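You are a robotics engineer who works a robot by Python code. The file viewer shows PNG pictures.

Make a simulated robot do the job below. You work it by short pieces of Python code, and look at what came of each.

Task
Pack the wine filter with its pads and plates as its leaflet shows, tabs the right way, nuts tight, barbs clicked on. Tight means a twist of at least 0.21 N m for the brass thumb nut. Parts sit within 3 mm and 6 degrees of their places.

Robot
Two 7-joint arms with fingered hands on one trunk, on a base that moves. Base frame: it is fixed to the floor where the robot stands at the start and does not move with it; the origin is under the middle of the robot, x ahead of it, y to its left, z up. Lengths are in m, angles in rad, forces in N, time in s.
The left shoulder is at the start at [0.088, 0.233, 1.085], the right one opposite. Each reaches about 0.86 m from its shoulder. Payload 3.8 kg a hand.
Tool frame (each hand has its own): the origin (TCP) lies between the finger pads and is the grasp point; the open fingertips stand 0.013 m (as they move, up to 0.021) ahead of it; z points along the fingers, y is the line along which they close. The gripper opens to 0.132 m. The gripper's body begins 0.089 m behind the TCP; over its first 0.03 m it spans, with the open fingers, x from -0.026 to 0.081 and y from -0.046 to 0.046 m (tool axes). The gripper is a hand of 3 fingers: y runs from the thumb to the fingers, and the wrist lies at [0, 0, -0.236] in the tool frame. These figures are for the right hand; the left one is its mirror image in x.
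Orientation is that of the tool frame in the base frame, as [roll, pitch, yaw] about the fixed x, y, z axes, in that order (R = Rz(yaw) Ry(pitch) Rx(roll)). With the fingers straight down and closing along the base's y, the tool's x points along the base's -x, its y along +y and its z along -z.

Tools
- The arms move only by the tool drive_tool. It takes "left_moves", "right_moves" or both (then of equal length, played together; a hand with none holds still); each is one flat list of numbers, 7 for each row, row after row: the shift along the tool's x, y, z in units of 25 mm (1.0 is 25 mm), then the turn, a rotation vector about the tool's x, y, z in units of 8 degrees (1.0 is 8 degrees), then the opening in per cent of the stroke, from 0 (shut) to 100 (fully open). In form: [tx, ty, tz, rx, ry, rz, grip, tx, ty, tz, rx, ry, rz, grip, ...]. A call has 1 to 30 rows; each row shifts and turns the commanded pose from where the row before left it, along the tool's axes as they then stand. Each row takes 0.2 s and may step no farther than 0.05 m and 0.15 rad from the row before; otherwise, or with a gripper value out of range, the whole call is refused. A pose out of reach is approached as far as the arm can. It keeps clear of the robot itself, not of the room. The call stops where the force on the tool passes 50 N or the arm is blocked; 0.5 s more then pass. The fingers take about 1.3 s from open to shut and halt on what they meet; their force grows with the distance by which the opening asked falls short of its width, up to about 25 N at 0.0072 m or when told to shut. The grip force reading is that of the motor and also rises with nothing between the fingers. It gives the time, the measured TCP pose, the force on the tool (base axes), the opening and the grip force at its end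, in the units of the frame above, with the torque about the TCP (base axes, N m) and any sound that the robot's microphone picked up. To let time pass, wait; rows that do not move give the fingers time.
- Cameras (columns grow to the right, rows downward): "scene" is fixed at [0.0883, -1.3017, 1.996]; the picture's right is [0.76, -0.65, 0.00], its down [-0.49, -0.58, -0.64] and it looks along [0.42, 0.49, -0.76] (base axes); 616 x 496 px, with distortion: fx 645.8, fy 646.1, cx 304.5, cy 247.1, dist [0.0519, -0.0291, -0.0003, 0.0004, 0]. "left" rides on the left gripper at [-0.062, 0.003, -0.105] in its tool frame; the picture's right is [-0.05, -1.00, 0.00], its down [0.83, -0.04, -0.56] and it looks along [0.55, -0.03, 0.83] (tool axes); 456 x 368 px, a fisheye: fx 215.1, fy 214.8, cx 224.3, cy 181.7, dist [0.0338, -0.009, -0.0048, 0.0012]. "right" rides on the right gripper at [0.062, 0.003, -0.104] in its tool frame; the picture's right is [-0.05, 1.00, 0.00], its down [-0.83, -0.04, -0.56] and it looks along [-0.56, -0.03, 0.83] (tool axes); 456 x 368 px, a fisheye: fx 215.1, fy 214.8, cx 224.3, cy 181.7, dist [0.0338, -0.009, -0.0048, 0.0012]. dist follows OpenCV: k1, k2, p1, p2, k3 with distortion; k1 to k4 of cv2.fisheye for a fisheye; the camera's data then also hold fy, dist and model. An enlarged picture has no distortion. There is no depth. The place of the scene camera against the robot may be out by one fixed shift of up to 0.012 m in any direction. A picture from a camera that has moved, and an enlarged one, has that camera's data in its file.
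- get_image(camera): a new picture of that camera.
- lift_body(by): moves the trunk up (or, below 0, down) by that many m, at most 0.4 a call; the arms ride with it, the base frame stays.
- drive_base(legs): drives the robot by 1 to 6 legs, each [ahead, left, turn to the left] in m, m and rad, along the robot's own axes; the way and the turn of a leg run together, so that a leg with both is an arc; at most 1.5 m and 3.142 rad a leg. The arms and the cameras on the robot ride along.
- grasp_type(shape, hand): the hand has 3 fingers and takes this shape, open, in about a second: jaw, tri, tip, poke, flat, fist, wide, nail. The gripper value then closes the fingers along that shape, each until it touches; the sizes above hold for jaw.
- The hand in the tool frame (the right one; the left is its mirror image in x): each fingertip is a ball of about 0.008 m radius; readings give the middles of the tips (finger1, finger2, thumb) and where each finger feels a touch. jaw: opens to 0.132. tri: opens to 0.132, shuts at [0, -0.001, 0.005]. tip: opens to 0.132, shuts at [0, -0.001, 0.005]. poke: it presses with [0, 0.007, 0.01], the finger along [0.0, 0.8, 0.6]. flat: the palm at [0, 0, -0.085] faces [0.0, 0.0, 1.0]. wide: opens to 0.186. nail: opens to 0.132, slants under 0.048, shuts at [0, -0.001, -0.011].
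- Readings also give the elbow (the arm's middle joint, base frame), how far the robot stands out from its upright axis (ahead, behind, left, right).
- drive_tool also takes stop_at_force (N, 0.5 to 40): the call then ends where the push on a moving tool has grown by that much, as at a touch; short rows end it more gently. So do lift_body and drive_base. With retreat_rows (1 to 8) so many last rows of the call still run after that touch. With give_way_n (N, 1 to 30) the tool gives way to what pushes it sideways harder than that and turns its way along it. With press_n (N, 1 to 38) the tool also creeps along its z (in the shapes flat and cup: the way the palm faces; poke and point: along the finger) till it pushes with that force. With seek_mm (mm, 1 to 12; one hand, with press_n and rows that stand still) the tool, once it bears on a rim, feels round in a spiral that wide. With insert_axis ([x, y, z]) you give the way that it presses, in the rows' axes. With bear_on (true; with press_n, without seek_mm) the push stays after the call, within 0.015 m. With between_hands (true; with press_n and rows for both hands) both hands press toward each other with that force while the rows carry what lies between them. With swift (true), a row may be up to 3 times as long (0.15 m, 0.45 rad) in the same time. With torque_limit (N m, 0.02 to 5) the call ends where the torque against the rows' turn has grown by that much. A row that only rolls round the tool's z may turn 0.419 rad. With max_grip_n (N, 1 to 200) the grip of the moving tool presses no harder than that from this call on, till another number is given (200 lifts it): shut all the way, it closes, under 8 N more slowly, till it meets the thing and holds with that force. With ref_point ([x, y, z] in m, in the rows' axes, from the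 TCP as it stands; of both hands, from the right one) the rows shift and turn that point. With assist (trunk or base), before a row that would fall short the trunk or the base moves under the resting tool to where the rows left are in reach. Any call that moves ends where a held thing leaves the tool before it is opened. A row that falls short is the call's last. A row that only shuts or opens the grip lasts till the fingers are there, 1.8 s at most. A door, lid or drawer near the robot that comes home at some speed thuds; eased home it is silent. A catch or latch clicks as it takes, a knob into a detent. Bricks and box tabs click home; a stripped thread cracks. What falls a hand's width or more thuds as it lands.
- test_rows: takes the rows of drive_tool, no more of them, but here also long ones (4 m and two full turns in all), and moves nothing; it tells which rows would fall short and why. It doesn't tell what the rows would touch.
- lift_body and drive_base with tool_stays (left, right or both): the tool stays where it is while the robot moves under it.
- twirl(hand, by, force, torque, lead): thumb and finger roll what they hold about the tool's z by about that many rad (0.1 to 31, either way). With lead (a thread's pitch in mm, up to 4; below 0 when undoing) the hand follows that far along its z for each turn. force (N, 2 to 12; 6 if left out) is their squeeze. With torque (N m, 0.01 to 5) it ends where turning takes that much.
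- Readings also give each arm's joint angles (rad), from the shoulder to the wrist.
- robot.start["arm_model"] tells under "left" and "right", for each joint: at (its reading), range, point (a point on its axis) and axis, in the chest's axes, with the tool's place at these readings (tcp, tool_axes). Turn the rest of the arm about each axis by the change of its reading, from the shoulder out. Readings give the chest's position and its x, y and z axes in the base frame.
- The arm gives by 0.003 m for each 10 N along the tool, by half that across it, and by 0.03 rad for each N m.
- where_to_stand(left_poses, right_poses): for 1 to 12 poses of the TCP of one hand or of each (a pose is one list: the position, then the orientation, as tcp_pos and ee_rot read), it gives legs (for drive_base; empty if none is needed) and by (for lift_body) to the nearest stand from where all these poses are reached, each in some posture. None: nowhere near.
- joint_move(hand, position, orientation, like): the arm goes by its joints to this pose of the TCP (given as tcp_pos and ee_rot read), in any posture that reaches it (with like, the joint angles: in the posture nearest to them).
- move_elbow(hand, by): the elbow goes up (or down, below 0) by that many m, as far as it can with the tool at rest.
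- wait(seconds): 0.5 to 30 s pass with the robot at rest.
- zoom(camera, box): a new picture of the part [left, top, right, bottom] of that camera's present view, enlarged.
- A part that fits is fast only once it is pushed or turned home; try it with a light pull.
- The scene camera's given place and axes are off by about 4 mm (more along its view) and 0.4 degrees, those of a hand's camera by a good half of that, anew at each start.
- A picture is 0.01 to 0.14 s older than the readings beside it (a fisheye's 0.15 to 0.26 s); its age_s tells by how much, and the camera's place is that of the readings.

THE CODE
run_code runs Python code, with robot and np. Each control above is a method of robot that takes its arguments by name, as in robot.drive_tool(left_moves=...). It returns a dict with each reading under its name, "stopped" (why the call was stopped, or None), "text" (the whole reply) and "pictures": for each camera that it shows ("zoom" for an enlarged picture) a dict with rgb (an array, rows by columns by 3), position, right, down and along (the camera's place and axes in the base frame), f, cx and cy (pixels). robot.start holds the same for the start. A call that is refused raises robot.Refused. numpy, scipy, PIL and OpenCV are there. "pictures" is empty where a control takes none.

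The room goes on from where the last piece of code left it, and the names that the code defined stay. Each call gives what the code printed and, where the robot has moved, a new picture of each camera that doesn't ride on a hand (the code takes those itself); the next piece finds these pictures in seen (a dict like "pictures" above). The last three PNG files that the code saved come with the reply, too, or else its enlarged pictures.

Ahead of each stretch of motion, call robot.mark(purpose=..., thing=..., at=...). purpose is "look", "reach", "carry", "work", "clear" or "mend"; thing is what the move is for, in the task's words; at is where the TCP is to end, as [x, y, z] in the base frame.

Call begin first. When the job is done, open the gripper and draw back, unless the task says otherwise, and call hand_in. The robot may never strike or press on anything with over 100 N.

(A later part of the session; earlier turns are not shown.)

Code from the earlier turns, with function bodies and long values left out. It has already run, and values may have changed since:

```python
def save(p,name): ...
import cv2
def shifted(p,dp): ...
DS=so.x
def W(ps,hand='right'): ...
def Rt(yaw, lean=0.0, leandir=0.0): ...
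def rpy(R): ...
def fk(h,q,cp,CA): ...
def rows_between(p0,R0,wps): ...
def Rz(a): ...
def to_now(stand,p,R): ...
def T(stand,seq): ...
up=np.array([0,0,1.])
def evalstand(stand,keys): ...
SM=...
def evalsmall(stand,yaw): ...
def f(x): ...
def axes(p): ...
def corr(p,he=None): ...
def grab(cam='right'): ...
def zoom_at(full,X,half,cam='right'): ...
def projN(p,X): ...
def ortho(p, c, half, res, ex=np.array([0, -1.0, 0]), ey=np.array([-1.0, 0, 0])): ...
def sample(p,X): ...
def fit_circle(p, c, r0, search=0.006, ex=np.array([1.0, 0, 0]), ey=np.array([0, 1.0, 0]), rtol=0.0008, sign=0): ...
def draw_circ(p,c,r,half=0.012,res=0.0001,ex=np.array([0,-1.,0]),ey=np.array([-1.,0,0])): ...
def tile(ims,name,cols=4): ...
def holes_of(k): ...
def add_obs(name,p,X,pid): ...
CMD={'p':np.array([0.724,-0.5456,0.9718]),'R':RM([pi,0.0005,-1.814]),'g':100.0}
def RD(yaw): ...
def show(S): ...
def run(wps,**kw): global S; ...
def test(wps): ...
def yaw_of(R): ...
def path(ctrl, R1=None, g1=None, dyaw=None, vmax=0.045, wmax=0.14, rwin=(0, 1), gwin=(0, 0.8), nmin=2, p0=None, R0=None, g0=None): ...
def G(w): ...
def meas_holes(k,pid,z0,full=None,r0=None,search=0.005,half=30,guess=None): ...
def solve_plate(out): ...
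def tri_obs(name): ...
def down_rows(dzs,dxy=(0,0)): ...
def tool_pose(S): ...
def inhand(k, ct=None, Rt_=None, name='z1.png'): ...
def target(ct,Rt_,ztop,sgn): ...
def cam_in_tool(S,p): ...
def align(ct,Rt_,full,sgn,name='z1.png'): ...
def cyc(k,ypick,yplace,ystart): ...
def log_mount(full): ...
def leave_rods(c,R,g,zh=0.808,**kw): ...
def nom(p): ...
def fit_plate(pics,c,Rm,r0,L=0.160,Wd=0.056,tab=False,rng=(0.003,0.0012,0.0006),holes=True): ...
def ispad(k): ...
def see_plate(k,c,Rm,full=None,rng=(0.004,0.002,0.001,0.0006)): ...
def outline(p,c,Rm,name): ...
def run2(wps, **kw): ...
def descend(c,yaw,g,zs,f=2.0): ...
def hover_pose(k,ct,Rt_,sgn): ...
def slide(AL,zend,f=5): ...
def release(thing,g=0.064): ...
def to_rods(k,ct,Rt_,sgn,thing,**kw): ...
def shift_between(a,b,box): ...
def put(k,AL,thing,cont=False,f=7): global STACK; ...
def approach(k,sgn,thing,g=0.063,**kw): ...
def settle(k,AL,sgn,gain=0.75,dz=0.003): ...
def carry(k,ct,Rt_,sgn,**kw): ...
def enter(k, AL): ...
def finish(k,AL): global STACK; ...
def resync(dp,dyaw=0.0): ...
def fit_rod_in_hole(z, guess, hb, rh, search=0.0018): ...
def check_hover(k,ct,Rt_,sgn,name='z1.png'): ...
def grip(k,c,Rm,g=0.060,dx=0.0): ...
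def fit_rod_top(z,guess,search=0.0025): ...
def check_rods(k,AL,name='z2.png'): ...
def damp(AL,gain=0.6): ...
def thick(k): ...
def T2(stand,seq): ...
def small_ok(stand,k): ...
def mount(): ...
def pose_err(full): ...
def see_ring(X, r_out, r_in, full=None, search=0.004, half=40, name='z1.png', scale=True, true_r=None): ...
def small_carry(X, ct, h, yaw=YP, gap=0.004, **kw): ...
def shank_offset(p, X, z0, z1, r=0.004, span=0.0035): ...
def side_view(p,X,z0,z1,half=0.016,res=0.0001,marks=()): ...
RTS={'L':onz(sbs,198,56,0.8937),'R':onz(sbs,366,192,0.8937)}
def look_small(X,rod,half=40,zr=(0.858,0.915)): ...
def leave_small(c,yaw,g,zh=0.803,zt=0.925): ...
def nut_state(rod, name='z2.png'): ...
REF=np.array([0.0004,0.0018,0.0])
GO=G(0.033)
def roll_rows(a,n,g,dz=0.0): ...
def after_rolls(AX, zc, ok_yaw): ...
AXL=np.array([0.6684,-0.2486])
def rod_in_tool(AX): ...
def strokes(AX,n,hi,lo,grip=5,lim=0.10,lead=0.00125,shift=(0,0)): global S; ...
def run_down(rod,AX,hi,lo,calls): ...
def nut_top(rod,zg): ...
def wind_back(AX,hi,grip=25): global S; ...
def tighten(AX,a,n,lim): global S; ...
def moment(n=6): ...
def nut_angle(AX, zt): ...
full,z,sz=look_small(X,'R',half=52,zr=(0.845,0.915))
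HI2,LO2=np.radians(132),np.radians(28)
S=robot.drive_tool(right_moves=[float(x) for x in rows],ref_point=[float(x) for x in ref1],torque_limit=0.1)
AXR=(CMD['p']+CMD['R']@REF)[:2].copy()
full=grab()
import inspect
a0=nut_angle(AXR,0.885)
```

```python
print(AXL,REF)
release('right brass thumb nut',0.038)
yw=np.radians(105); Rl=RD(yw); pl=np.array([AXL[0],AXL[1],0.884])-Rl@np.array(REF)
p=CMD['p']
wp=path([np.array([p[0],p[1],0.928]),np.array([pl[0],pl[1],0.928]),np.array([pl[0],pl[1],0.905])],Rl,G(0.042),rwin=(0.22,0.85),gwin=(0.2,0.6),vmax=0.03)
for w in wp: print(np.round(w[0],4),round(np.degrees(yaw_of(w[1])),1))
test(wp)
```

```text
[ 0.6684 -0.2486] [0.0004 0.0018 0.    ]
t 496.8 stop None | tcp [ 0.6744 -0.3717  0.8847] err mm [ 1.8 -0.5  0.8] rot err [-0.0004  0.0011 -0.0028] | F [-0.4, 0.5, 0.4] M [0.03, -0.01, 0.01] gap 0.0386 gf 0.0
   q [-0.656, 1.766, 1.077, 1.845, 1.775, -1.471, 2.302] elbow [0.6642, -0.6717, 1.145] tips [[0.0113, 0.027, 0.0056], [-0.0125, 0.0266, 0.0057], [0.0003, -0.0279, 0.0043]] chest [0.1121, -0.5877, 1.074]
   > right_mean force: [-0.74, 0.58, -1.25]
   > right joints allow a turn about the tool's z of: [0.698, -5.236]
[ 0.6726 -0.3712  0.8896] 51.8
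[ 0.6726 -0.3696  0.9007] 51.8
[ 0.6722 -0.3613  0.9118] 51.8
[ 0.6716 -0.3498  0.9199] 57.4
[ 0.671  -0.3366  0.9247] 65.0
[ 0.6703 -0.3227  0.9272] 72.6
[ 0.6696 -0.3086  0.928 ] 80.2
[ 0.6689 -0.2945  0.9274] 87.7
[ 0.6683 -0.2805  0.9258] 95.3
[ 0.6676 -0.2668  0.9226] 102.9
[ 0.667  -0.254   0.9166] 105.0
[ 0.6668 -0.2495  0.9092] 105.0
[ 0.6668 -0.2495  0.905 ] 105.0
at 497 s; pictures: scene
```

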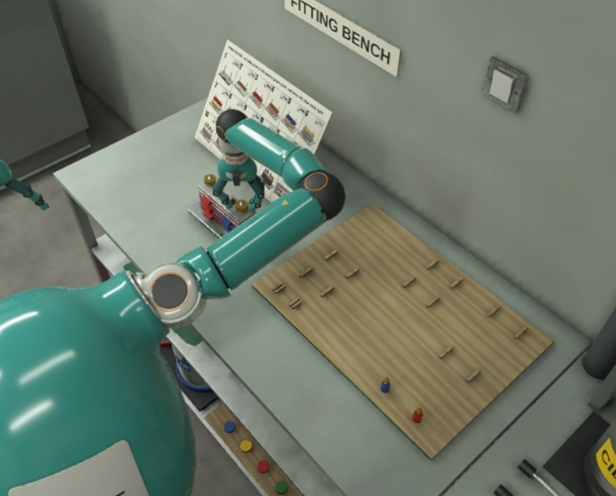

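```python
p=CMD['p'].copy()
pre=[(p+up*0.006,CMD['R'],CMD['g']),(p+up*0.016,CMD['R'],CMD['g'])]
wp=pre+path([np.array([p[0],p[1],0.926]),np.array([pl[0],pl[1],0.926]),np.array([pl[0],pl[1],0.906])],Rl,G(0.042),rwin=(0.12,0.85),gwin=(0.2,0.6),vmax=0.03,p0=pre[-1][0])
robot.mark(purpose='reach',thing='left brass thumb nut',at=[float(x) for x in pl])
run(wp)
e=np.array(S['right_tcp_pos'])-CMD['p']
if S['stopped'] is None and np.linalg.norm(e[:2])<0.004:
    descend(pl,yw,G(0.042),[0.898,0.890,0.884],f=3.0)
full=grab(); z=zoom_at(nom(full),np.array([AXL[0],AXL[1],0.88]),60); save(z['rgb'],'z1.png')
```

```text
t 500.0 stop None | tcp [ 0.6679 -0.2497  0.9051] err mm [ 1.1 -0.2 -0.9] rot err [-0.0056 -0.0021 -0.0066] | F [0.0, 0.4, -1.0] M [0.03, -0.01, 0.01] gap 0.0422 gf 0.1
   q [-0.71, 2.185, 1.058, 1.435, 1.97, -1.403, 1.314] elbow [0.6383, -0.5432, 1.1803] tips [[0.0116, 0.0291, 0.0045], [-0.0117, 0.0287, 0.0055], [-0.0002, -0.0297, 0.0042]] chest [0.1118, -0.5863, 1.0721]
   > right joints allow a turn about the tool's z of: [1.745, -4.363]
t 501.3 stop None | tcp [ 0.6675 -0.2511  0.8836] err mm [ 0.7 -1.6 -0.4] rot err [-0.0056 -0.0021 -0.0066] | F [-0.1, -0.1, -0.8] M [0.0, 0.01, 0.03] gap 0.0422 gf 0.1
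   q [-0.838, 2.189, 1.141, 1.44, 1.943, -1.358, 1.323] elbow [0.6412, -0.5423, 1.176] tips [[0.0116, 0.0291, 0.0045], [-0.0117, 0.0287, 0.0055], [-0.0002, -0.0297, 0.0042]] chest [0.1118, -0.5865, 1.0742]
   > right joints allow a turn about the tool's z of: [1.745, -4.363]
Traceback (most recent call last):
  File "code135", line 9, in <module>
    full=grab(); z=zoom_at(nom(full),np.array([AXL[0],AXL[1],0.88]),60); save(z['rgb'],'z1.png')
                                                                         ~~~~^^^^^^^^^^^^^^^^^^^
  File "code1", line 4, in save
    I.fromarray(np.asarray(p['rgb']).astype('uint8')).save(name)
                           ~^^^^^^^
IndexError: only integers, slices (`:`), ellipsis (`...`), numpy.newaxis (`None`) and integer or boolean arrays are valid indices
at 501 s; pictures: scene, 1250_zoom.png
```

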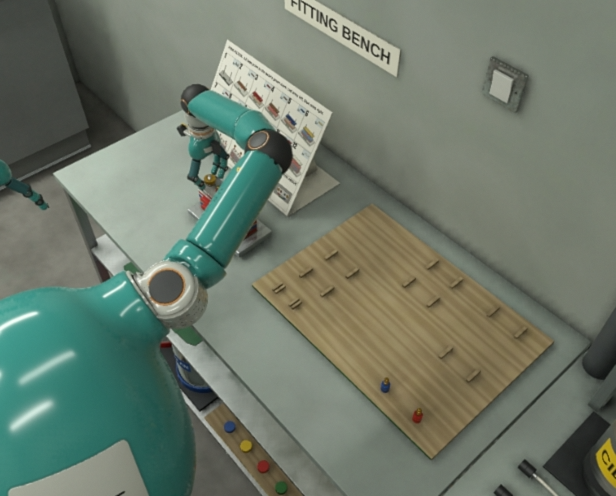

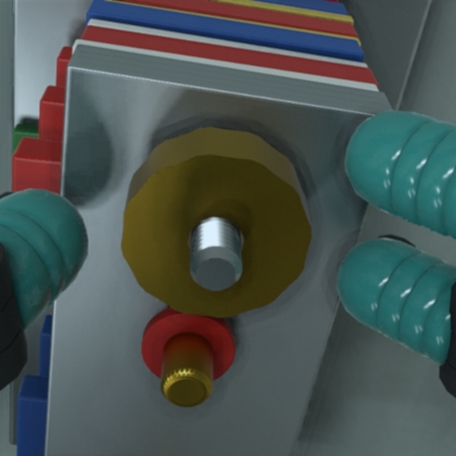

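```python
robot.mark(purpose='work',thing='left brass thumb nut',at=[float(x) for x in pl])
run([(CMD['p'],CMD['R'],0.0)],max_grip_n=25)
m0=moment(2); a0=nut_angle(AXL,0.885)
tighten(AXL,0.3,9,0.27)
print([l for l in S['text'].split('\n') if 'sound' in l or 'crack' in l or 'heard' in l])
m1=moment(4)
print(a0,nut_angle(AXL,0.885), np.degrees(yaw_of(CMD['R'])))
```

```text
t 502.6 stop None | tcp [ 0.6677 -0.2514  0.8833] err mm [ 0.9 -1.9 -0.7] rot err [-0.0056 -0.0021 -0.0066] | F [0.6, -1.3, -0.3] M [0.0, 0.0, -0.02] gap 0.0238 gf 17.7
   q [-0.838, 2.187, 1.14, 1.442, 1.943, -1.358, 1.323] elbow [0.6412, -0.5423, 1.176] tips [[0.0123, 0.0186, 0.0046], [-0.0119, 0.0168, 0.0054], [0.0, -0.0199, 0.0027]] chest [0.1119, -0.5865, 1.0742]
   > right_mean force: [0.04, -0.21, -0.02]
   > right_touch: [[0.0092, 0.0135, 0.0049], [-0.0075, 0.0121, 0.0054], [0.0009, -0.0131, 0.0027]]
   > right joints allow a turn about the tool's z of: [1.745, -4.363]
moment [ 0.035 -0.025  0.015] +- [0.025 0.015 0.005] force [ 0.11 -1.06  0.04]
t 506.0 stop None | tcp [ 0.6677 -0.2483  0.8836] err mm [ 1.1  0.6 -0.4] rot err [-0.004  -0.0005  0.0064] | F [-0.3, 0.4, -0.4] M [0.01, -0.03, 0.19] gap 0.0229 gf 24.3
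   q [-0.815, 2.192, 1.112, 1.44, 1.953, -1.349, 1.604] elbow [0.6395, -0.5417, 1.1795] tips [[0.0111, 0.0162, 0.0044], [-0.0119, 0.0168, 0.0054], [0.0, -0.0199, 0.0027]] chest [0.1119, -0.5864, 1.0742]
   > right_touch: [[0.0088, 0.0125, 0.0045], [-0.0089, 0.0133, 0.0046], [0.0004, -0.0144, 0.0031]]
   > right joints allow a turn about the tool's z of: [1.396, -4.538]
turned 0.3
[]
moment [0.    0.01  0.245] +- [0.012 0.016 0.021] force [-0.61  0.01 -0.  ]
(np.float64(18.6), np.float64(0.062)) (np.float64(17.1), np.float64(0.078)) 87.81126614607531
at 508 s; pictures: scene, 1256_zoom.png, 1263_zoom.png
```

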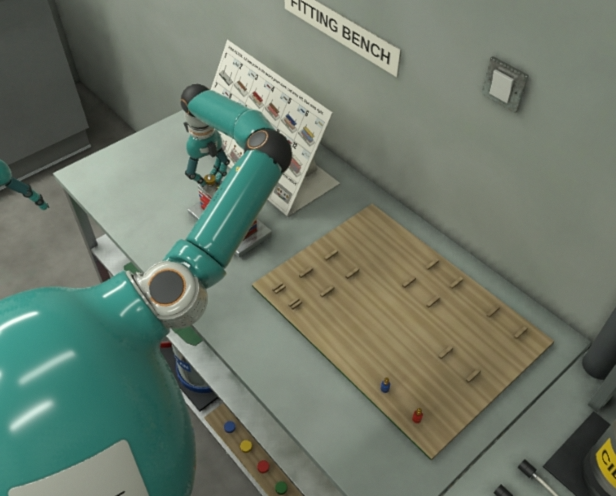

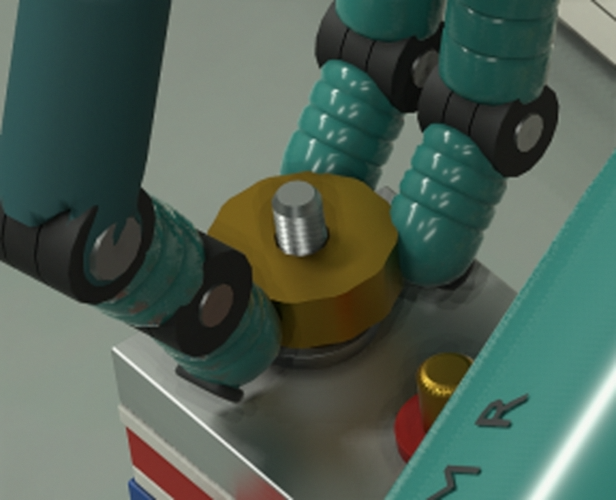

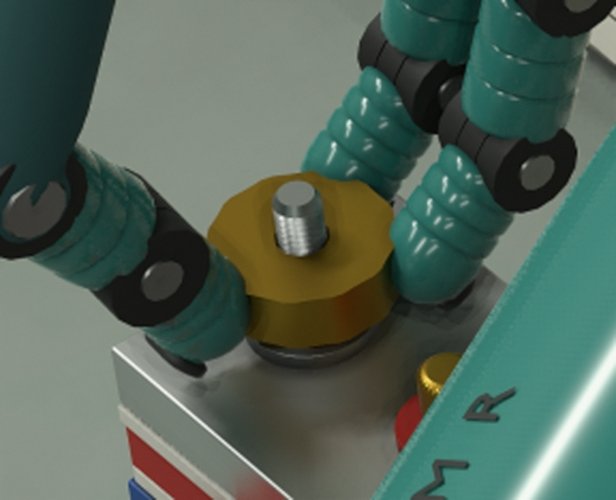

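```python
import glob,os
from PIL import Image as I
fs=sorted(glob.glob('**/12[56]*_zoom.png',recursive=True)); print(fs, os.getcwd(), os.listdir('.')[:20])
sz=shifted(zoom_at(shifted(grab('scene'),DS),RTS['L']-up*0.012,14,'scene'),DS)
c=RTS['L'].copy(); c[2]=0.885; c,r,e,g=fit_circle(sz,c,0.0147,0.002,rtol=0.0007); print(c,r,e,g)
print(nut_angle(AXL,0.885))
```

```text
['pics/1250_zoom.png', 'pics/1256_zoom.png', 'pics/1263_zoom.png'] /workdir/runs/start0 ['now.json', '.link', 'r.png', '.new', '.mark', '.shown', 'z3.png', 'z1.png', 'l.png', 'printed.txt', 'pics', 'z2.png']
[ 0.6657 -0.2502  0.885 ] 0.014845135003306783 0.0001352632826997508 0.7222222222222222
(np.float64(17.2), np.float64(0.083))
at 508 s; pictures: 1266_zoom.png, 1268_zoom.png
```

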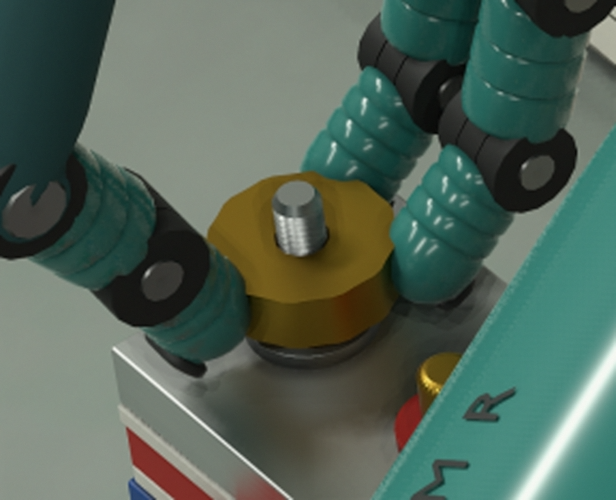

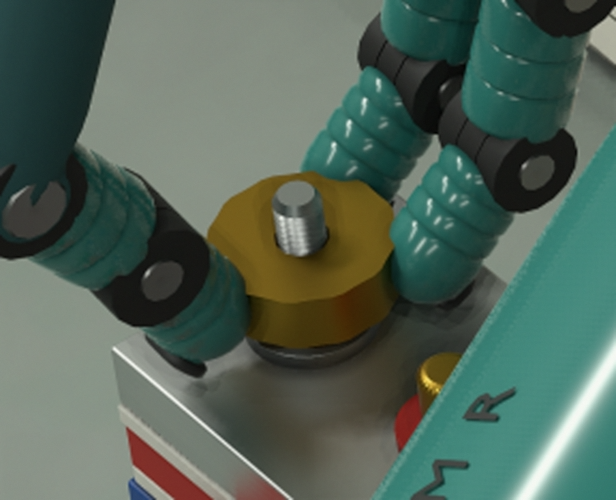

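```python
A=np.array(I.open('pics/1256_zoom.png').convert('RGB')); B=np.array(I.open('pics/1263_zoom.png').convert('RGB'))
f=lambda a: cv2.resize(np.clip(a[150:390,190:420].astype(float)*1.5,0,255).astype('uint8'),None,fx=2.4,fy=2.4,interpolation=cv2.INTER_CUBIC)
D=np.clip(128+(A.astype(int)-B.astype(int))*3,0,255).astype('uint8')
I.fromarray(np.hstack([f(A),f(B),cv2.resize(D[150:390,190:420],None,fx=2.4,fy=2.4)])).save('z1.png')
```

```text
at 508 s; pictures: z1.png
```

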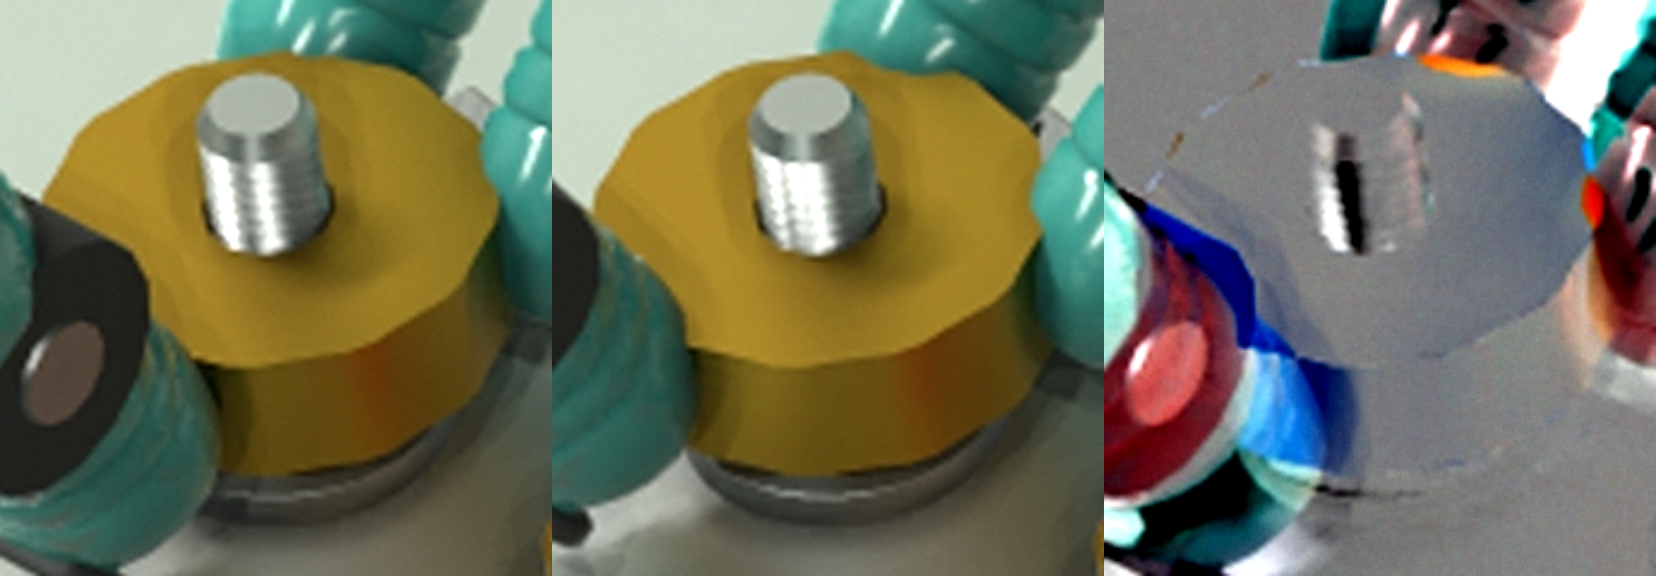

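```python
a0=nut_angle(AXL,0.885)
tighten(AXL,0.3,9,0.16)
print([l for l in S['text'].split('\n') if 'sound' in l or 'crack' in l or 'heard' in l])
m1=moment(4)
print(a0,nut_angle(AXL,0.885), np.degrees(yaw_of(CMD['R'])))
```

```text
t 510.3 stop None | tcp [ 0.6679 -0.248   0.8836] err mm [ 1.3  0.4 -0.4] rot err [-0.0001  0.0028  0.0034] | F [-1.6, 0.4, -0.5] M [0.0, 0.01, 0.31] gap 0.0228 gf 25.4
   q [-0.792, 2.194, 1.08, 1.44, 1.963, -1.339, 1.904] elbow [0.6376, -0.5417, 1.1769] tips [[0.0117, 0.0153, 0.0043], [-0.0119, 0.0168, 0.0054], [0.0, -0.0199, 0.0027]] chest [0.1118, -0.5864, 1.0742]
   > right_touch: [[0.0093, 0.012, 0.0043], [-0.0086, 0.0123, 0.0049], [-0.0003, -0.0138, 0.0033]]
   > right joints allow a turn about the tool's z of: [1.047, -4.887]
turned 0.3
[]
moment [ 0.002 -0.01   0.27 ] +- [0.018 0.023 0.01 ] force [-0.95  0.48 -0.02]
(np.float64(17.3), np.float64(0.081)) (np.float64(2.0), np.float64(0.051)) 70.62253229215061
at 512 s; pictures: scene, 1270_zoom.png, 1277_zoom.png
```

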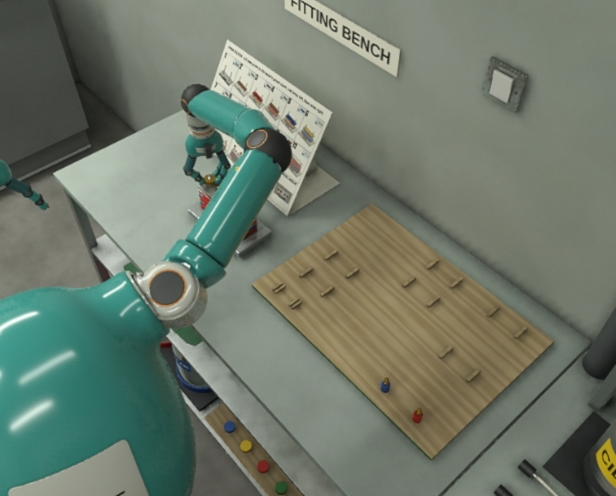

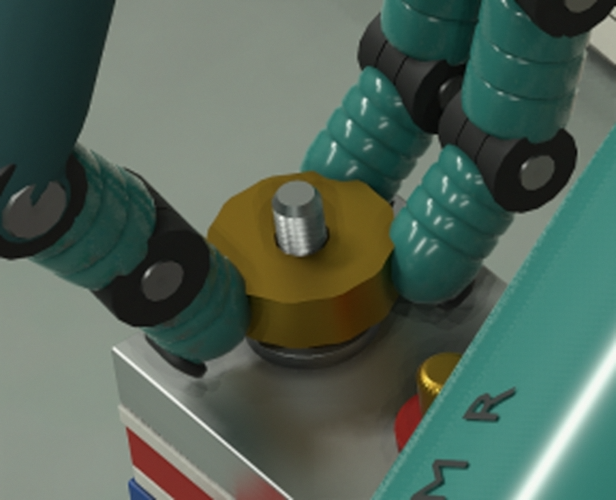

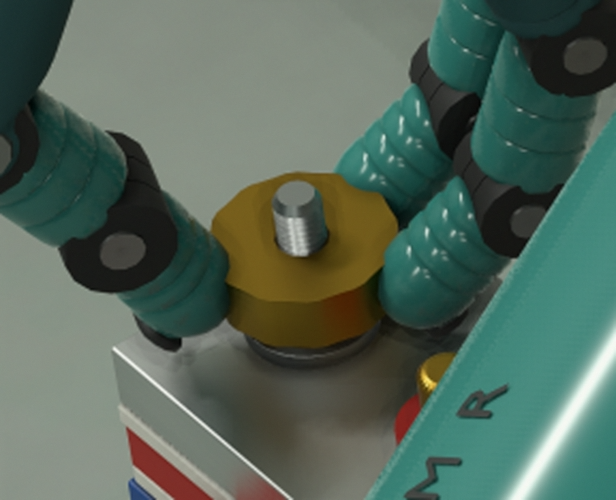

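```python
print({k:np.round(v,4) for k,v in SM.items()}); print(RTS, DS)
sf=shifted(grab('scene'),DS); ims=[]
for k in ('br','bb'):
    X=np.array([SM[k][0],SM[k][1],0.79])
    sz=shifted(zoom_at(sf,X,16,'scene'),DS)
    ims.append(side_view(sz,X,0.758,0.828,half=0.022))
tile(ims,'z1.png')
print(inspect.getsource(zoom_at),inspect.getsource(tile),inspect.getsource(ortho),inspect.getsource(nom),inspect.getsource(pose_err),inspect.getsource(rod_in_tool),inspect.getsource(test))
```

```text
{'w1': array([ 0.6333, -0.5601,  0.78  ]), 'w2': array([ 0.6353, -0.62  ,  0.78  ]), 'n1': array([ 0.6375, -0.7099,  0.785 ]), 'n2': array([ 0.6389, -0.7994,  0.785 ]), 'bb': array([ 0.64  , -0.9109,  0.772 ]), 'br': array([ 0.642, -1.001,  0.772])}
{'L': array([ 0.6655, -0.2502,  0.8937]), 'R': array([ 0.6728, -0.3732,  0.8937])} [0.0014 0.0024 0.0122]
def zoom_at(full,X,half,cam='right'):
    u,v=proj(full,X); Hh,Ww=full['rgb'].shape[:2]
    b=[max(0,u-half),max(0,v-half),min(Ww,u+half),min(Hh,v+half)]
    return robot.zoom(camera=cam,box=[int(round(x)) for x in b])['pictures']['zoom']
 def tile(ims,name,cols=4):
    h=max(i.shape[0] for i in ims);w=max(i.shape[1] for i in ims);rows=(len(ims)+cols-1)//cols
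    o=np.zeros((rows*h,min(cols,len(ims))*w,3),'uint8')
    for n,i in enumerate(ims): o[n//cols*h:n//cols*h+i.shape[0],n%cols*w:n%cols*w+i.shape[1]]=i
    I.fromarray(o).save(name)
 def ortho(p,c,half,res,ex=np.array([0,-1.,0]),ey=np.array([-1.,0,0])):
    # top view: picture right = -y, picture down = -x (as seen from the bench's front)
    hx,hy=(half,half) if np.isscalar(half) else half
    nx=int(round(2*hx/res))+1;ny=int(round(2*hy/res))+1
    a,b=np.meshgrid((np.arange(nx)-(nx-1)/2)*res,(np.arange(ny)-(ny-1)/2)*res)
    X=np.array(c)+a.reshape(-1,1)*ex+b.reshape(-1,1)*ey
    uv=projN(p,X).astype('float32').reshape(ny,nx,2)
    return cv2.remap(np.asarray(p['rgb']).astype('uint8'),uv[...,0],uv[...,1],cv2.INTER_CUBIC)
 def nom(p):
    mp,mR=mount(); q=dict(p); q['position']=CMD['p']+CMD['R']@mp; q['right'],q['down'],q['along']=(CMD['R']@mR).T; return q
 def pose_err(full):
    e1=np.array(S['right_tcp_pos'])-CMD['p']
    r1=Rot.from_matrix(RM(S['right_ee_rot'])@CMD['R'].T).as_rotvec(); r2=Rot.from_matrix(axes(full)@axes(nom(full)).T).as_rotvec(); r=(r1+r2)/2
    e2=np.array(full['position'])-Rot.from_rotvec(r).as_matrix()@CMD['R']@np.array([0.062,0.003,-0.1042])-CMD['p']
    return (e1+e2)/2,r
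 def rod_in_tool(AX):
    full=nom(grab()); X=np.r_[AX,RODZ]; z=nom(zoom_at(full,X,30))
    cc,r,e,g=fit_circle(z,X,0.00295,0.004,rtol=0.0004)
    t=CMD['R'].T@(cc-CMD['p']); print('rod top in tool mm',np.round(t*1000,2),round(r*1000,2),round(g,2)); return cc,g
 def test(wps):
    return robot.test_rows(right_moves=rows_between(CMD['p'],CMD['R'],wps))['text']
at 512 s; pictures: z1.png
```

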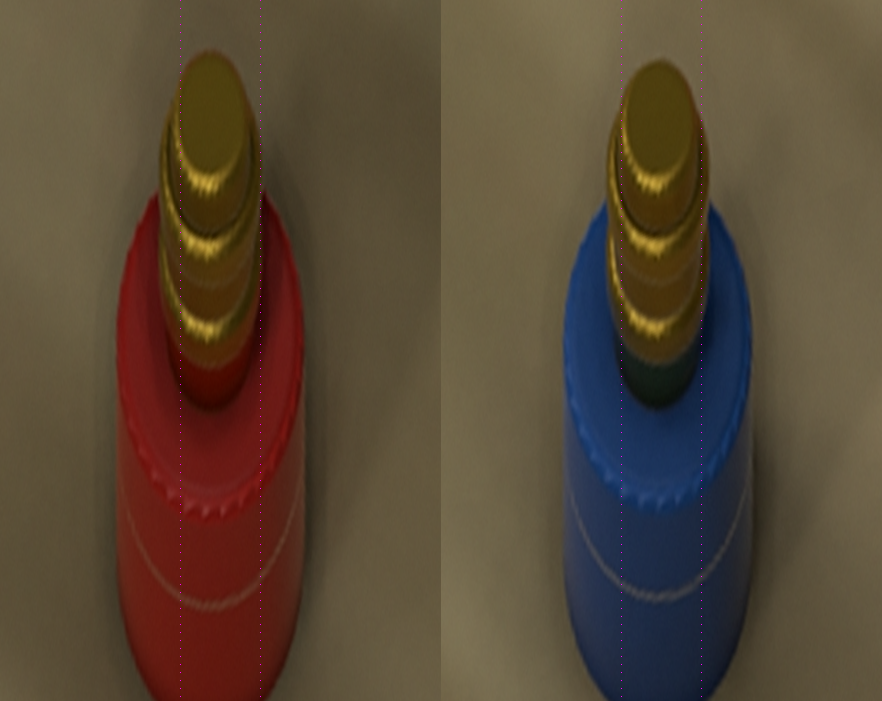

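```python
YR=np.radians(78); YB=np.radians(108)
# scene estimate of the axes, from the sleeve's top face at z 0.790
def barb_scene(k):
    X=np.array([SM[k][0],SM[k][1],0.79]); sz=shifted(zoom_at(sf,X,16,'scene'),DS)
    c,r,e,g=fit_circle(sz,np.r_[X[:2],0.8145],0.0036,0.005,rtol=0.0005); return c,r,g
print(barb_scene('br'),barb_scene('bb'))
cr=np.array([0.6425,-0.9995,0.0]); 
def to_barb(c,yaw,g,zh=0.838,zt=0.93):
    p=CMD['p'].copy(); c=np.array([c[0],c[1],0.0])-RD(yaw)@REF
    pre=[(p+up*0.006,CMD['R'],CMD['g']),(p+up*0.017,CMD['R'],CMD['g'])]
    return pre+path([np.array([p[0],p[1],max(zt+0.008,p[2]+0.05)]),[0.668,min(p[1]-0.12,-0.46),zt],c+[0.004,0.05,zh+0.045],c+up*(zh+0.012),c+up*zh],RD(yaw),G(g),rwin=(0.15,0.85),gwin=(0.1,0.5),p0=pre[-1][0])
wp=to_barb(cr,YR,0.036)
print(len(wp)); print([np.round(w[0],3).tolist() for w in wp]); print(test(wp+[(wp[-1][0]-up*0.05,wp[-1][1],wp[-1][2])]))
```

```text
(array([ 0.6422, -0.9995,  0.8145]), np.float64(0.0036063151821840948), 0.8666666666666667) (array([ 0.6403, -0.91  ,  0.8145]), np.float64(0.003585421025707222), 0.8444444444444444)
22
[[0.667, -0.248, 0.89], [0.667, -0.248, 0.901], [0.667, -0.252, 0.917], [0.667, -0.284, 0.93], [0.667, -0.327, 0.934], [0.667, -0.371, 0.933], [0.667, -0.414, 0.931], [0.667, -0.457, 0.929], [0.665, -0.501, 0.925], [0.664, -0.544, 0.922], [0.662, -0.587, 0.918], [0.66, -0.63, 0.914], [0.658, -0.673, 0.91], [0.656, -0.716, 0.905], [0.654, -0.76, 0.901], [0.652, -0.803, 0.897], [0.65, -0.846, 0.893], [0.647, -0.889, 0.888], [0.645, -0.932, 0.881], [0.643, -0.973, 0.868], [0.641, -0.994, 0.85], [0.641, -1.0, 0.838]]
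every row is in reach
right fingertips at the last pose, as now bent (base frame): [[0.657, -0.992, 0.785], [0.653, -1.016, 0.785], [0.619, -0.996, 0.787]]
at 512 s; pictures: scene, 1282_zoom.png, 1283_zoom.png
```

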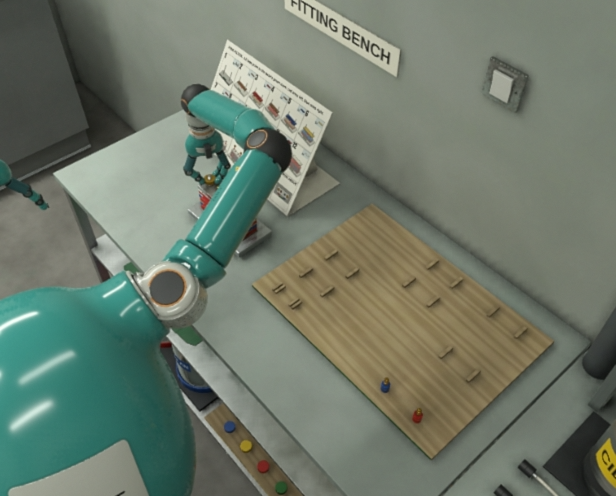

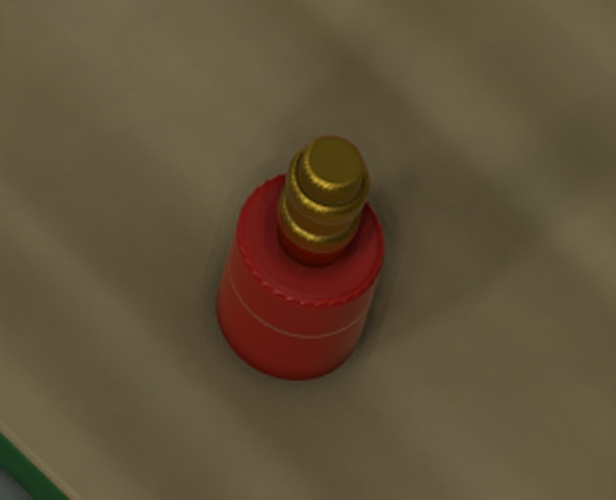

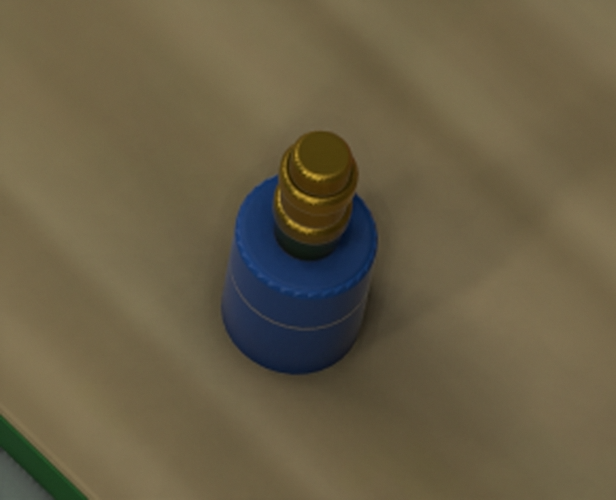

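```python
cr=np.array([0.644,-0.998,0.0])
release('left brass thumb nut',0.038)
wp=to_barb(cr,YR,0.038)
robot.mark(purpose='reach',thing='red barb',at=[0.644,-0.998,0.788])
run(wp)
full=grab(); print('pose err',pose_err(full))
X=np.r_[cr[:2],0.8145]
z=nom(zoom_at(nom(full),X-up*0.022,45))
ct,rt,e,g=fit_circle(z,X,0.0036,0.007,rtol=0.0005); print('top',ct,rt,g)
cs,rs,e,g=fit_circle(z,np.r_[ct[:2],0.7903],0.0091,0.004,rtol=0.0006); print('sleeve top',cs,rs,g)
tile([draw_circ(z,ct,rt,0.02,0.0001),draw_circ(z,cs,rs,0.02,0.0001),side_view(z,np.r_[ct[:2],0.79],0.745,0.83,half=0.02)],'z1.png')
sf0=shifted(grab('scene'),DS); sref2=shifted(robot.zoom(camera='scene',box=[195,165,275,245])['pictures']['zoom'],DS); save(sref2,'z2.png'); save(full,'z3.png')
```

```text
t 514.0 stop None | tcp [ 0.6679 -0.2498  0.8843] err mm [ 1.3 -1.4  0.3] rot err [-0.0007  0.0009 -0.0066] | F [0.8, -0.1, 0.3] M [0.0, 0.02, 0.01] gap 0.039 gf 0.0
   q [-0.791, 2.189, 1.08, 1.445, 1.962, -1.339, 1.913] elbow [0.6402, -0.5414, 1.1793] tips [[0.0125, 0.0268, 0.0051], [-0.0115, 0.0271, 0.0052], [-0.0003, -0.0278, 0.0046]] chest [0.1118, -0.5866, 1.0742]
   > right_mean force: [-0.24, 0.18, -0.63]
   > right joints allow a turn about the tool's z of: [1.047, -4.887]
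t 518.8 stop None | tcp [ 0.6404 -0.9998  0.8396] err mm [-1.8 -1.8  1.6] rot err [ 0.0011  0.0004 -0.0054] | F [0.4, 0.1, -0.1] M [-0.01, -0.01, 0.0] gap 0.039 gf 0.1
   q [-0.913, 0.271, 1.475, 1.641, 1.408, -1.749, 0.169] elbow [0.3491, -0.9546, 1.0258] tips [[0.0125, 0.0268, 0.0051], [-0.0115, 0.0271, 0.0052], [-0.0003, -0.0278, 0.0046]] chest [0.1127, -0.5862, 1.0726]
   > right joints allow a turn about the tool's z of: [2.793, -3.142]
pose err (array([-0.0011, -0.0013,  0.0017]), array([-0.0006,  0.0008, -0.0055]))
top [ 0.6454 -0.9975  0.8145] 0.0036002540562666244 0.7222222222222222
sleeve top [ 0.6449 -0.9991  0.7903] 0.009258735361338932 0.7888888888888889
at 519 s; pictures: scene, z1.png, z2.png, z3.png
```

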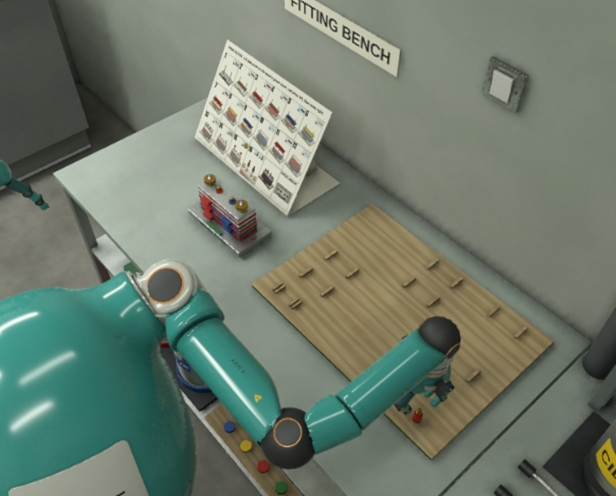

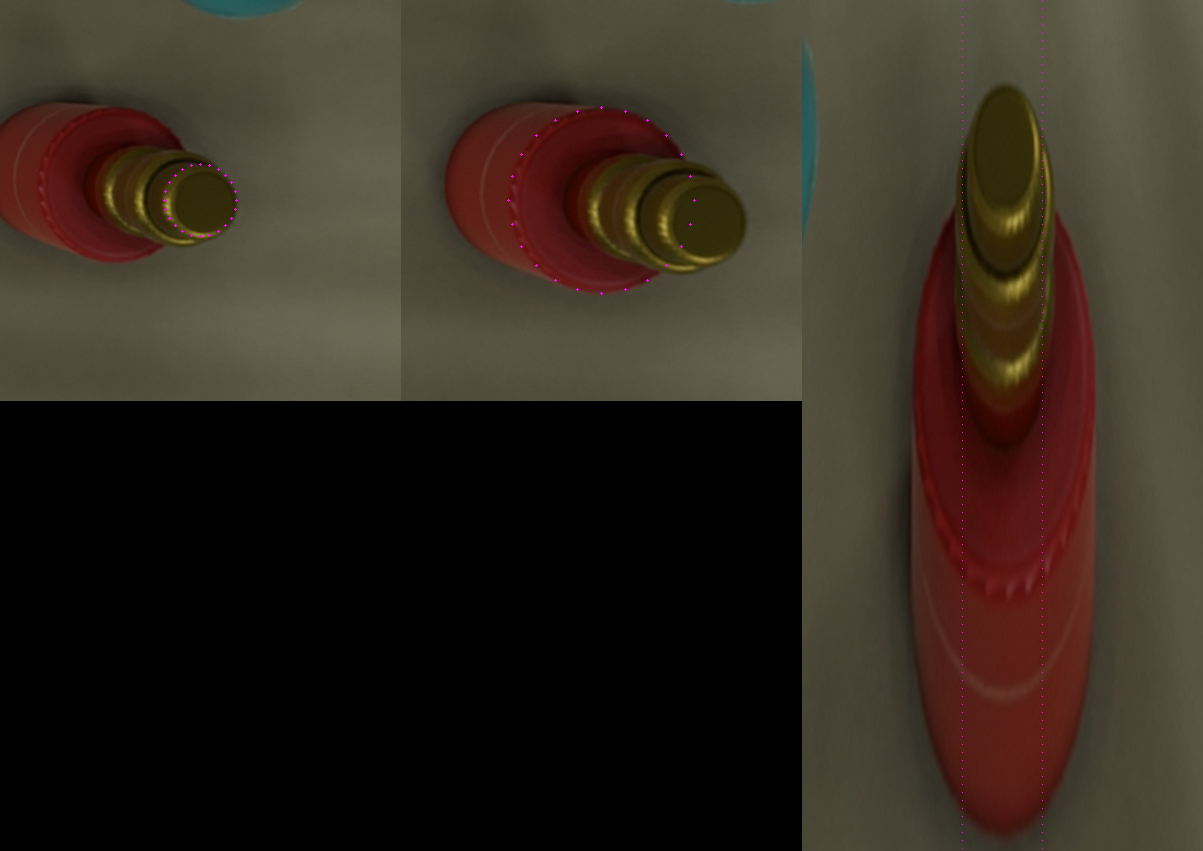

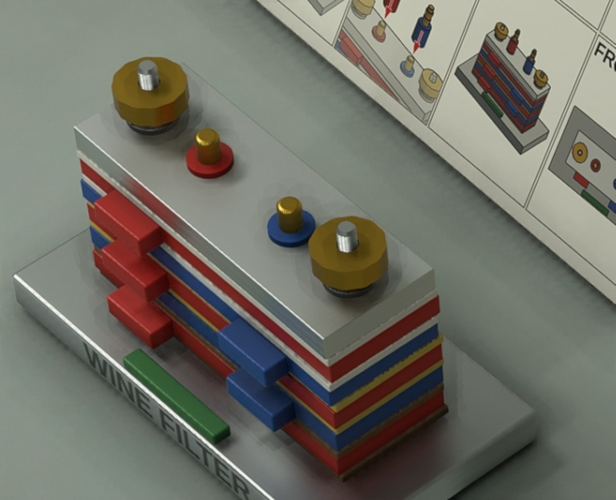

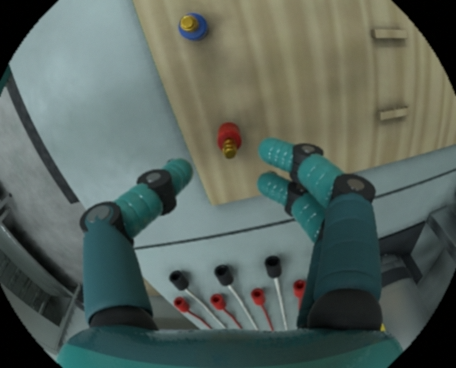

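```python
cr=np.array([0.6442,-1.0004,0.0]); pr=cr-RD(YR)@REF
descend(pr,YR,G(0.032),[0.828,0.812,0.798,0.791,0.788],f=3.0)
def barb_look(zs,name='z1.png',X0=None):
    full=grab(); pe=pose_err(full); print('pose err',pe)
    X=CMD['p']+CMD['R']@REF; X[2]=zs
    z=nom(zoom_at(nom(full),X+up*0.002,55))
    cs,rs,e,g=fit_circle(z,X,0.00925,0.004,rtol=0.0006); ct,rt,e,g2=fit_circle(z,cs+up*0.021,0.0036,0.004,rtol=0.0005)
    T=lambda c: np.round(CMD['R'].T@(c-CMD['p'])*1000,2)
    print('sleeve top in tool',T(cs),round(rs*1000,2),round(g,2),'| nipple top',T(ct),round(rt*1000,2),round(g2,2))
    tile([draw_circ(z,cs,rs,0.025,0.0001),draw_circ(z,ct,rt,0.025,0.0001)],name); return cs,ct,z,pe
ez=np.array(S['right_tcp_pos'])[2]-CMD['p'][2]
cs,ct,z,pe=barb_look(0.790-ez)
```

```text
t 521.3 stop None | tcp [ 0.6397 -1.0017  0.7894] err mm [-2.7 -1.3  1.4] rot err [-0.0009  0.0008 -0.0054] | F [0.0, 0.2, -0.3] M [0.0, -0.01, 0.02] gap 0.0323 gf 0.0
   q [-0.838, 0.237, 1.417, 1.627, 1.323, -1.688, 0.145] elbow [0.3464, -0.9517, 1.0006] tips [[0.0117, 0.0241, 0.0054], [-0.0128, 0.0243, 0.0047], [-0.0002, -0.0251, 0.0041]] chest [0.1113, -0.5871, 1.0717]
   > right joints allow a turn about the tool's z of: [2.967, -3.142]
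pose err (array([-0.0025, -0.0008,  0.0013]), array([-0.0015,  0.0009, -0.0054]))
sleeve top in tool [ 0.41  3.21 -0.6 ] 9.4 0.7 | nipple top [ -0.42   3.31 -21.6 ] 3.33 0.76
at 521 s; pictures: scene, z1.png
```

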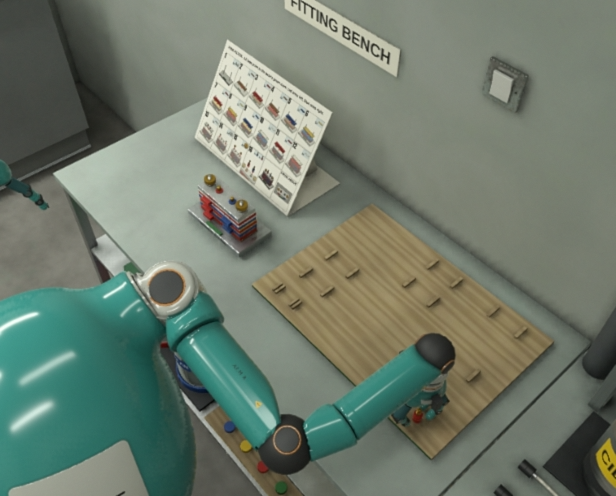

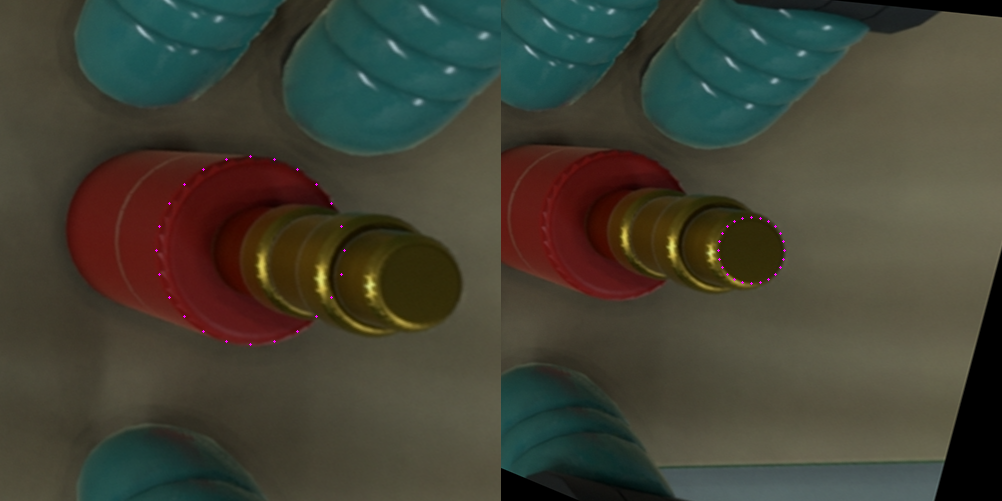

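```python
pn=CMD['p']+CMD['R']@np.array([0,0.0012,0.0012])
run([(pn,CMD['R'],G(0.022)),(pn,CMD['R'],0.0)],max_grip_n=7)
run([(pn,CMD['R'],0.0)]*2,max_grip_n=22)
ez=np.array(S['right_tcp_pos'])[2]-CMD['p'][2]
cs,ct,z,pe=barb_look(0.790-ez)
```

```text
t 523.0 stop None | tcp [ 0.6408 -1.0023  0.7878] err mm [-2.7 -1.6  1. ] rot err [-0.0009  0.0008 -0.0054] | F [-0.4, 0.2, -0.1] M [0.01, -0.01, -0.02] gap 0.0119 gf 6.6
   q [-0.836, 0.241, 1.415, 1.621, 1.321, -1.684, 0.143] elbow [0.3477, -0.9517, 0.9974] tips [[0.0119, 0.0134, 0.0049], [-0.0112, 0.0125, 0.0054], [0.0003, -0.0132, 0.0049]] chest [0.1113, -0.5871, 1.0717]
   > right_touch: [[0.0066, 0.0093, 0.0047], [-0.0058, 0.0087, 0.0051], [-0.0003, -0.0069, 0.0051]]
   > right joints allow a turn about the tool's z of: [2.967, -3.142]
t 523.5 stop None | tcp [ 0.6408 -1.0022  0.7877] err mm [-2.7 -1.5  0.9] rot err [-0.0009  0.0008 -0.0054] | F [-0.5, 0.2, 0.7] M [0.0, 0.01, -0.01] gap 0.011 gf 21.6
   q [-0.836, 0.239, 1.415, 1.621, 1.321, -1.684, 0.143] elbow [0.3477, -0.9517, 0.9974] tips [[0.0119, 0.0134, 0.0049], [-0.0117, 0.0119, 0.0034], [-0.0001, -0.0128, 0.0027]] chest [0.1113, -0.5871, 1.0717]
   > right_mean force: [0.04, 0.19, 0.02]
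   > right_touch: [[0.0066, 0.0103, 0.006], [-0.0072, 0.0083, 0.0043], [-0.0002, -0.0062, 0.0044]]
   > right joints allow a turn about the tool's z of: [2.967, -3.142]
pose err (array([-0.0029, -0.0009,  0.0013]), array([-0.001 ,  0.0007, -0.0054]))
sleeve top in tool [ 0.24  2.83 -2.3 ] 9.4 0.6 | nipple top [ -0.17   2.72 -23.3 ] 3.38 0.82
at 524 s; pictures: scene, z1.png
```

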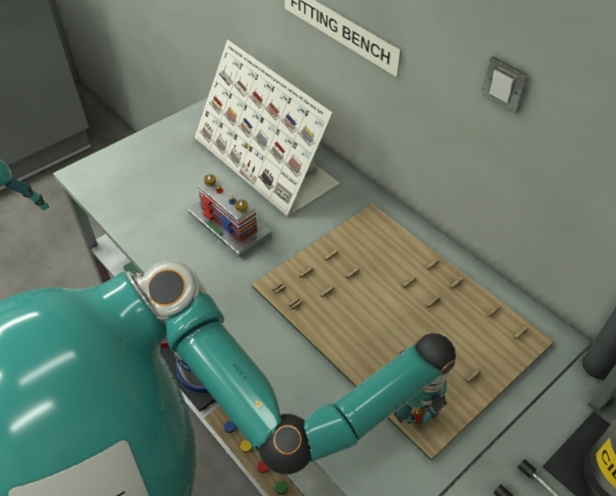

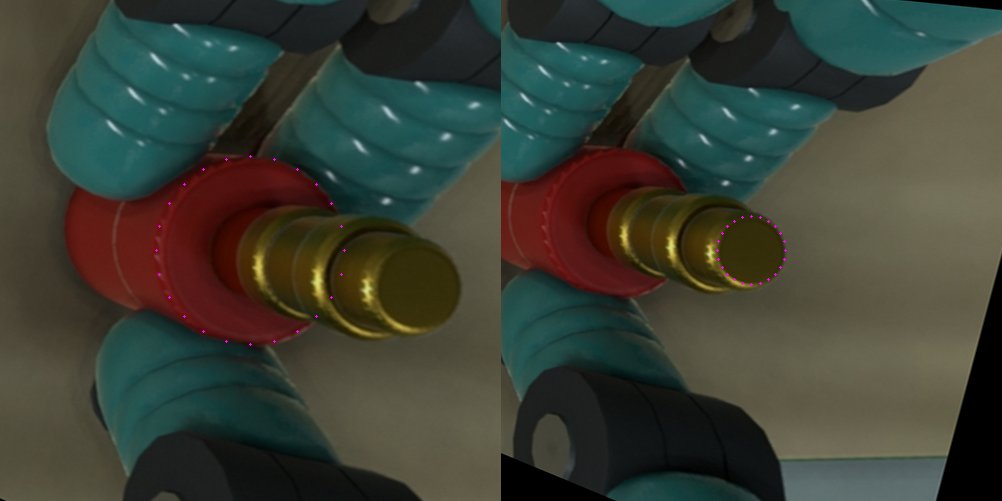

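```python
sf0=shifted(grab('scene'),DS); ims=[]; PORT={}; SREF={}
for k,t in (('PR',0.29),('PB',0.71)):
    X=RTS['L']+(RTS['R']-RTS['L'])*t; X[2]=0.8825
    sz=shifted(zoom_at(sf0,X-up*0.004,14,'scene'),DS)
    cp,rp,e,g=fit_circle(sz,X,0.0042,0.003,rtol=0.0006)
    Xc=X.copy(); Xc[2]=0.8685; cc,rc,e,g2=fit_circle(sz,Xc,0.0103,0.003,rtol=0.0006)
    print(k,X,'post',cp,rp,g,'collar',cc,rc,g2)
    RTS[k]=np.r_[cc[:2],0.8825]; SREF[k]=sz
    ims+= [draw_circ(sz,cp,rp,0.016,0.0001),draw_circ(sz,cc,rc,0.016,0.0001),side_view(sz,RTS[k],0.848,0.9,half=0.016)]
for k in 'LR':
    sz=shifted(zoom_at(sf0,RTS[k]-up*0.012,14,'scene'),DS); print(k,fit_circle(sz,RTS[k],0.00295,0.002,rtol=0.0004))
tile(ims,'z1.png',3)
```

```text
PR [ 0.6676 -0.2859  0.8825] post [ 0.6669 -0.288   0.8825] 0.004450116298125373 0.8111111111111111 collar [ 0.6676 -0.2879  0.8685] 0.010303192788489781 0.5666666666666667
PB [ 0.6707 -0.3376  0.8825] post [ 0.6694 -0.3394  0.8825] 0.004464801293263229 0.7333333333333333 collar [ 0.6696 -0.339   0.8685] 0.010044523419892383 0.5222222222222223
L (array([ 0.6661, -0.2496,  0.8937]), np.float64(0.0029545186953107185), 3.813204507864803e-05, 0.9222222222222223)
R (array([ 0.6733, -0.3726,  0.8937]), np.float64(0.002959588828107346), 2.2667021164232996e-05, 0.9666666666666667)
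at 524 s; pictures: z1.png
```

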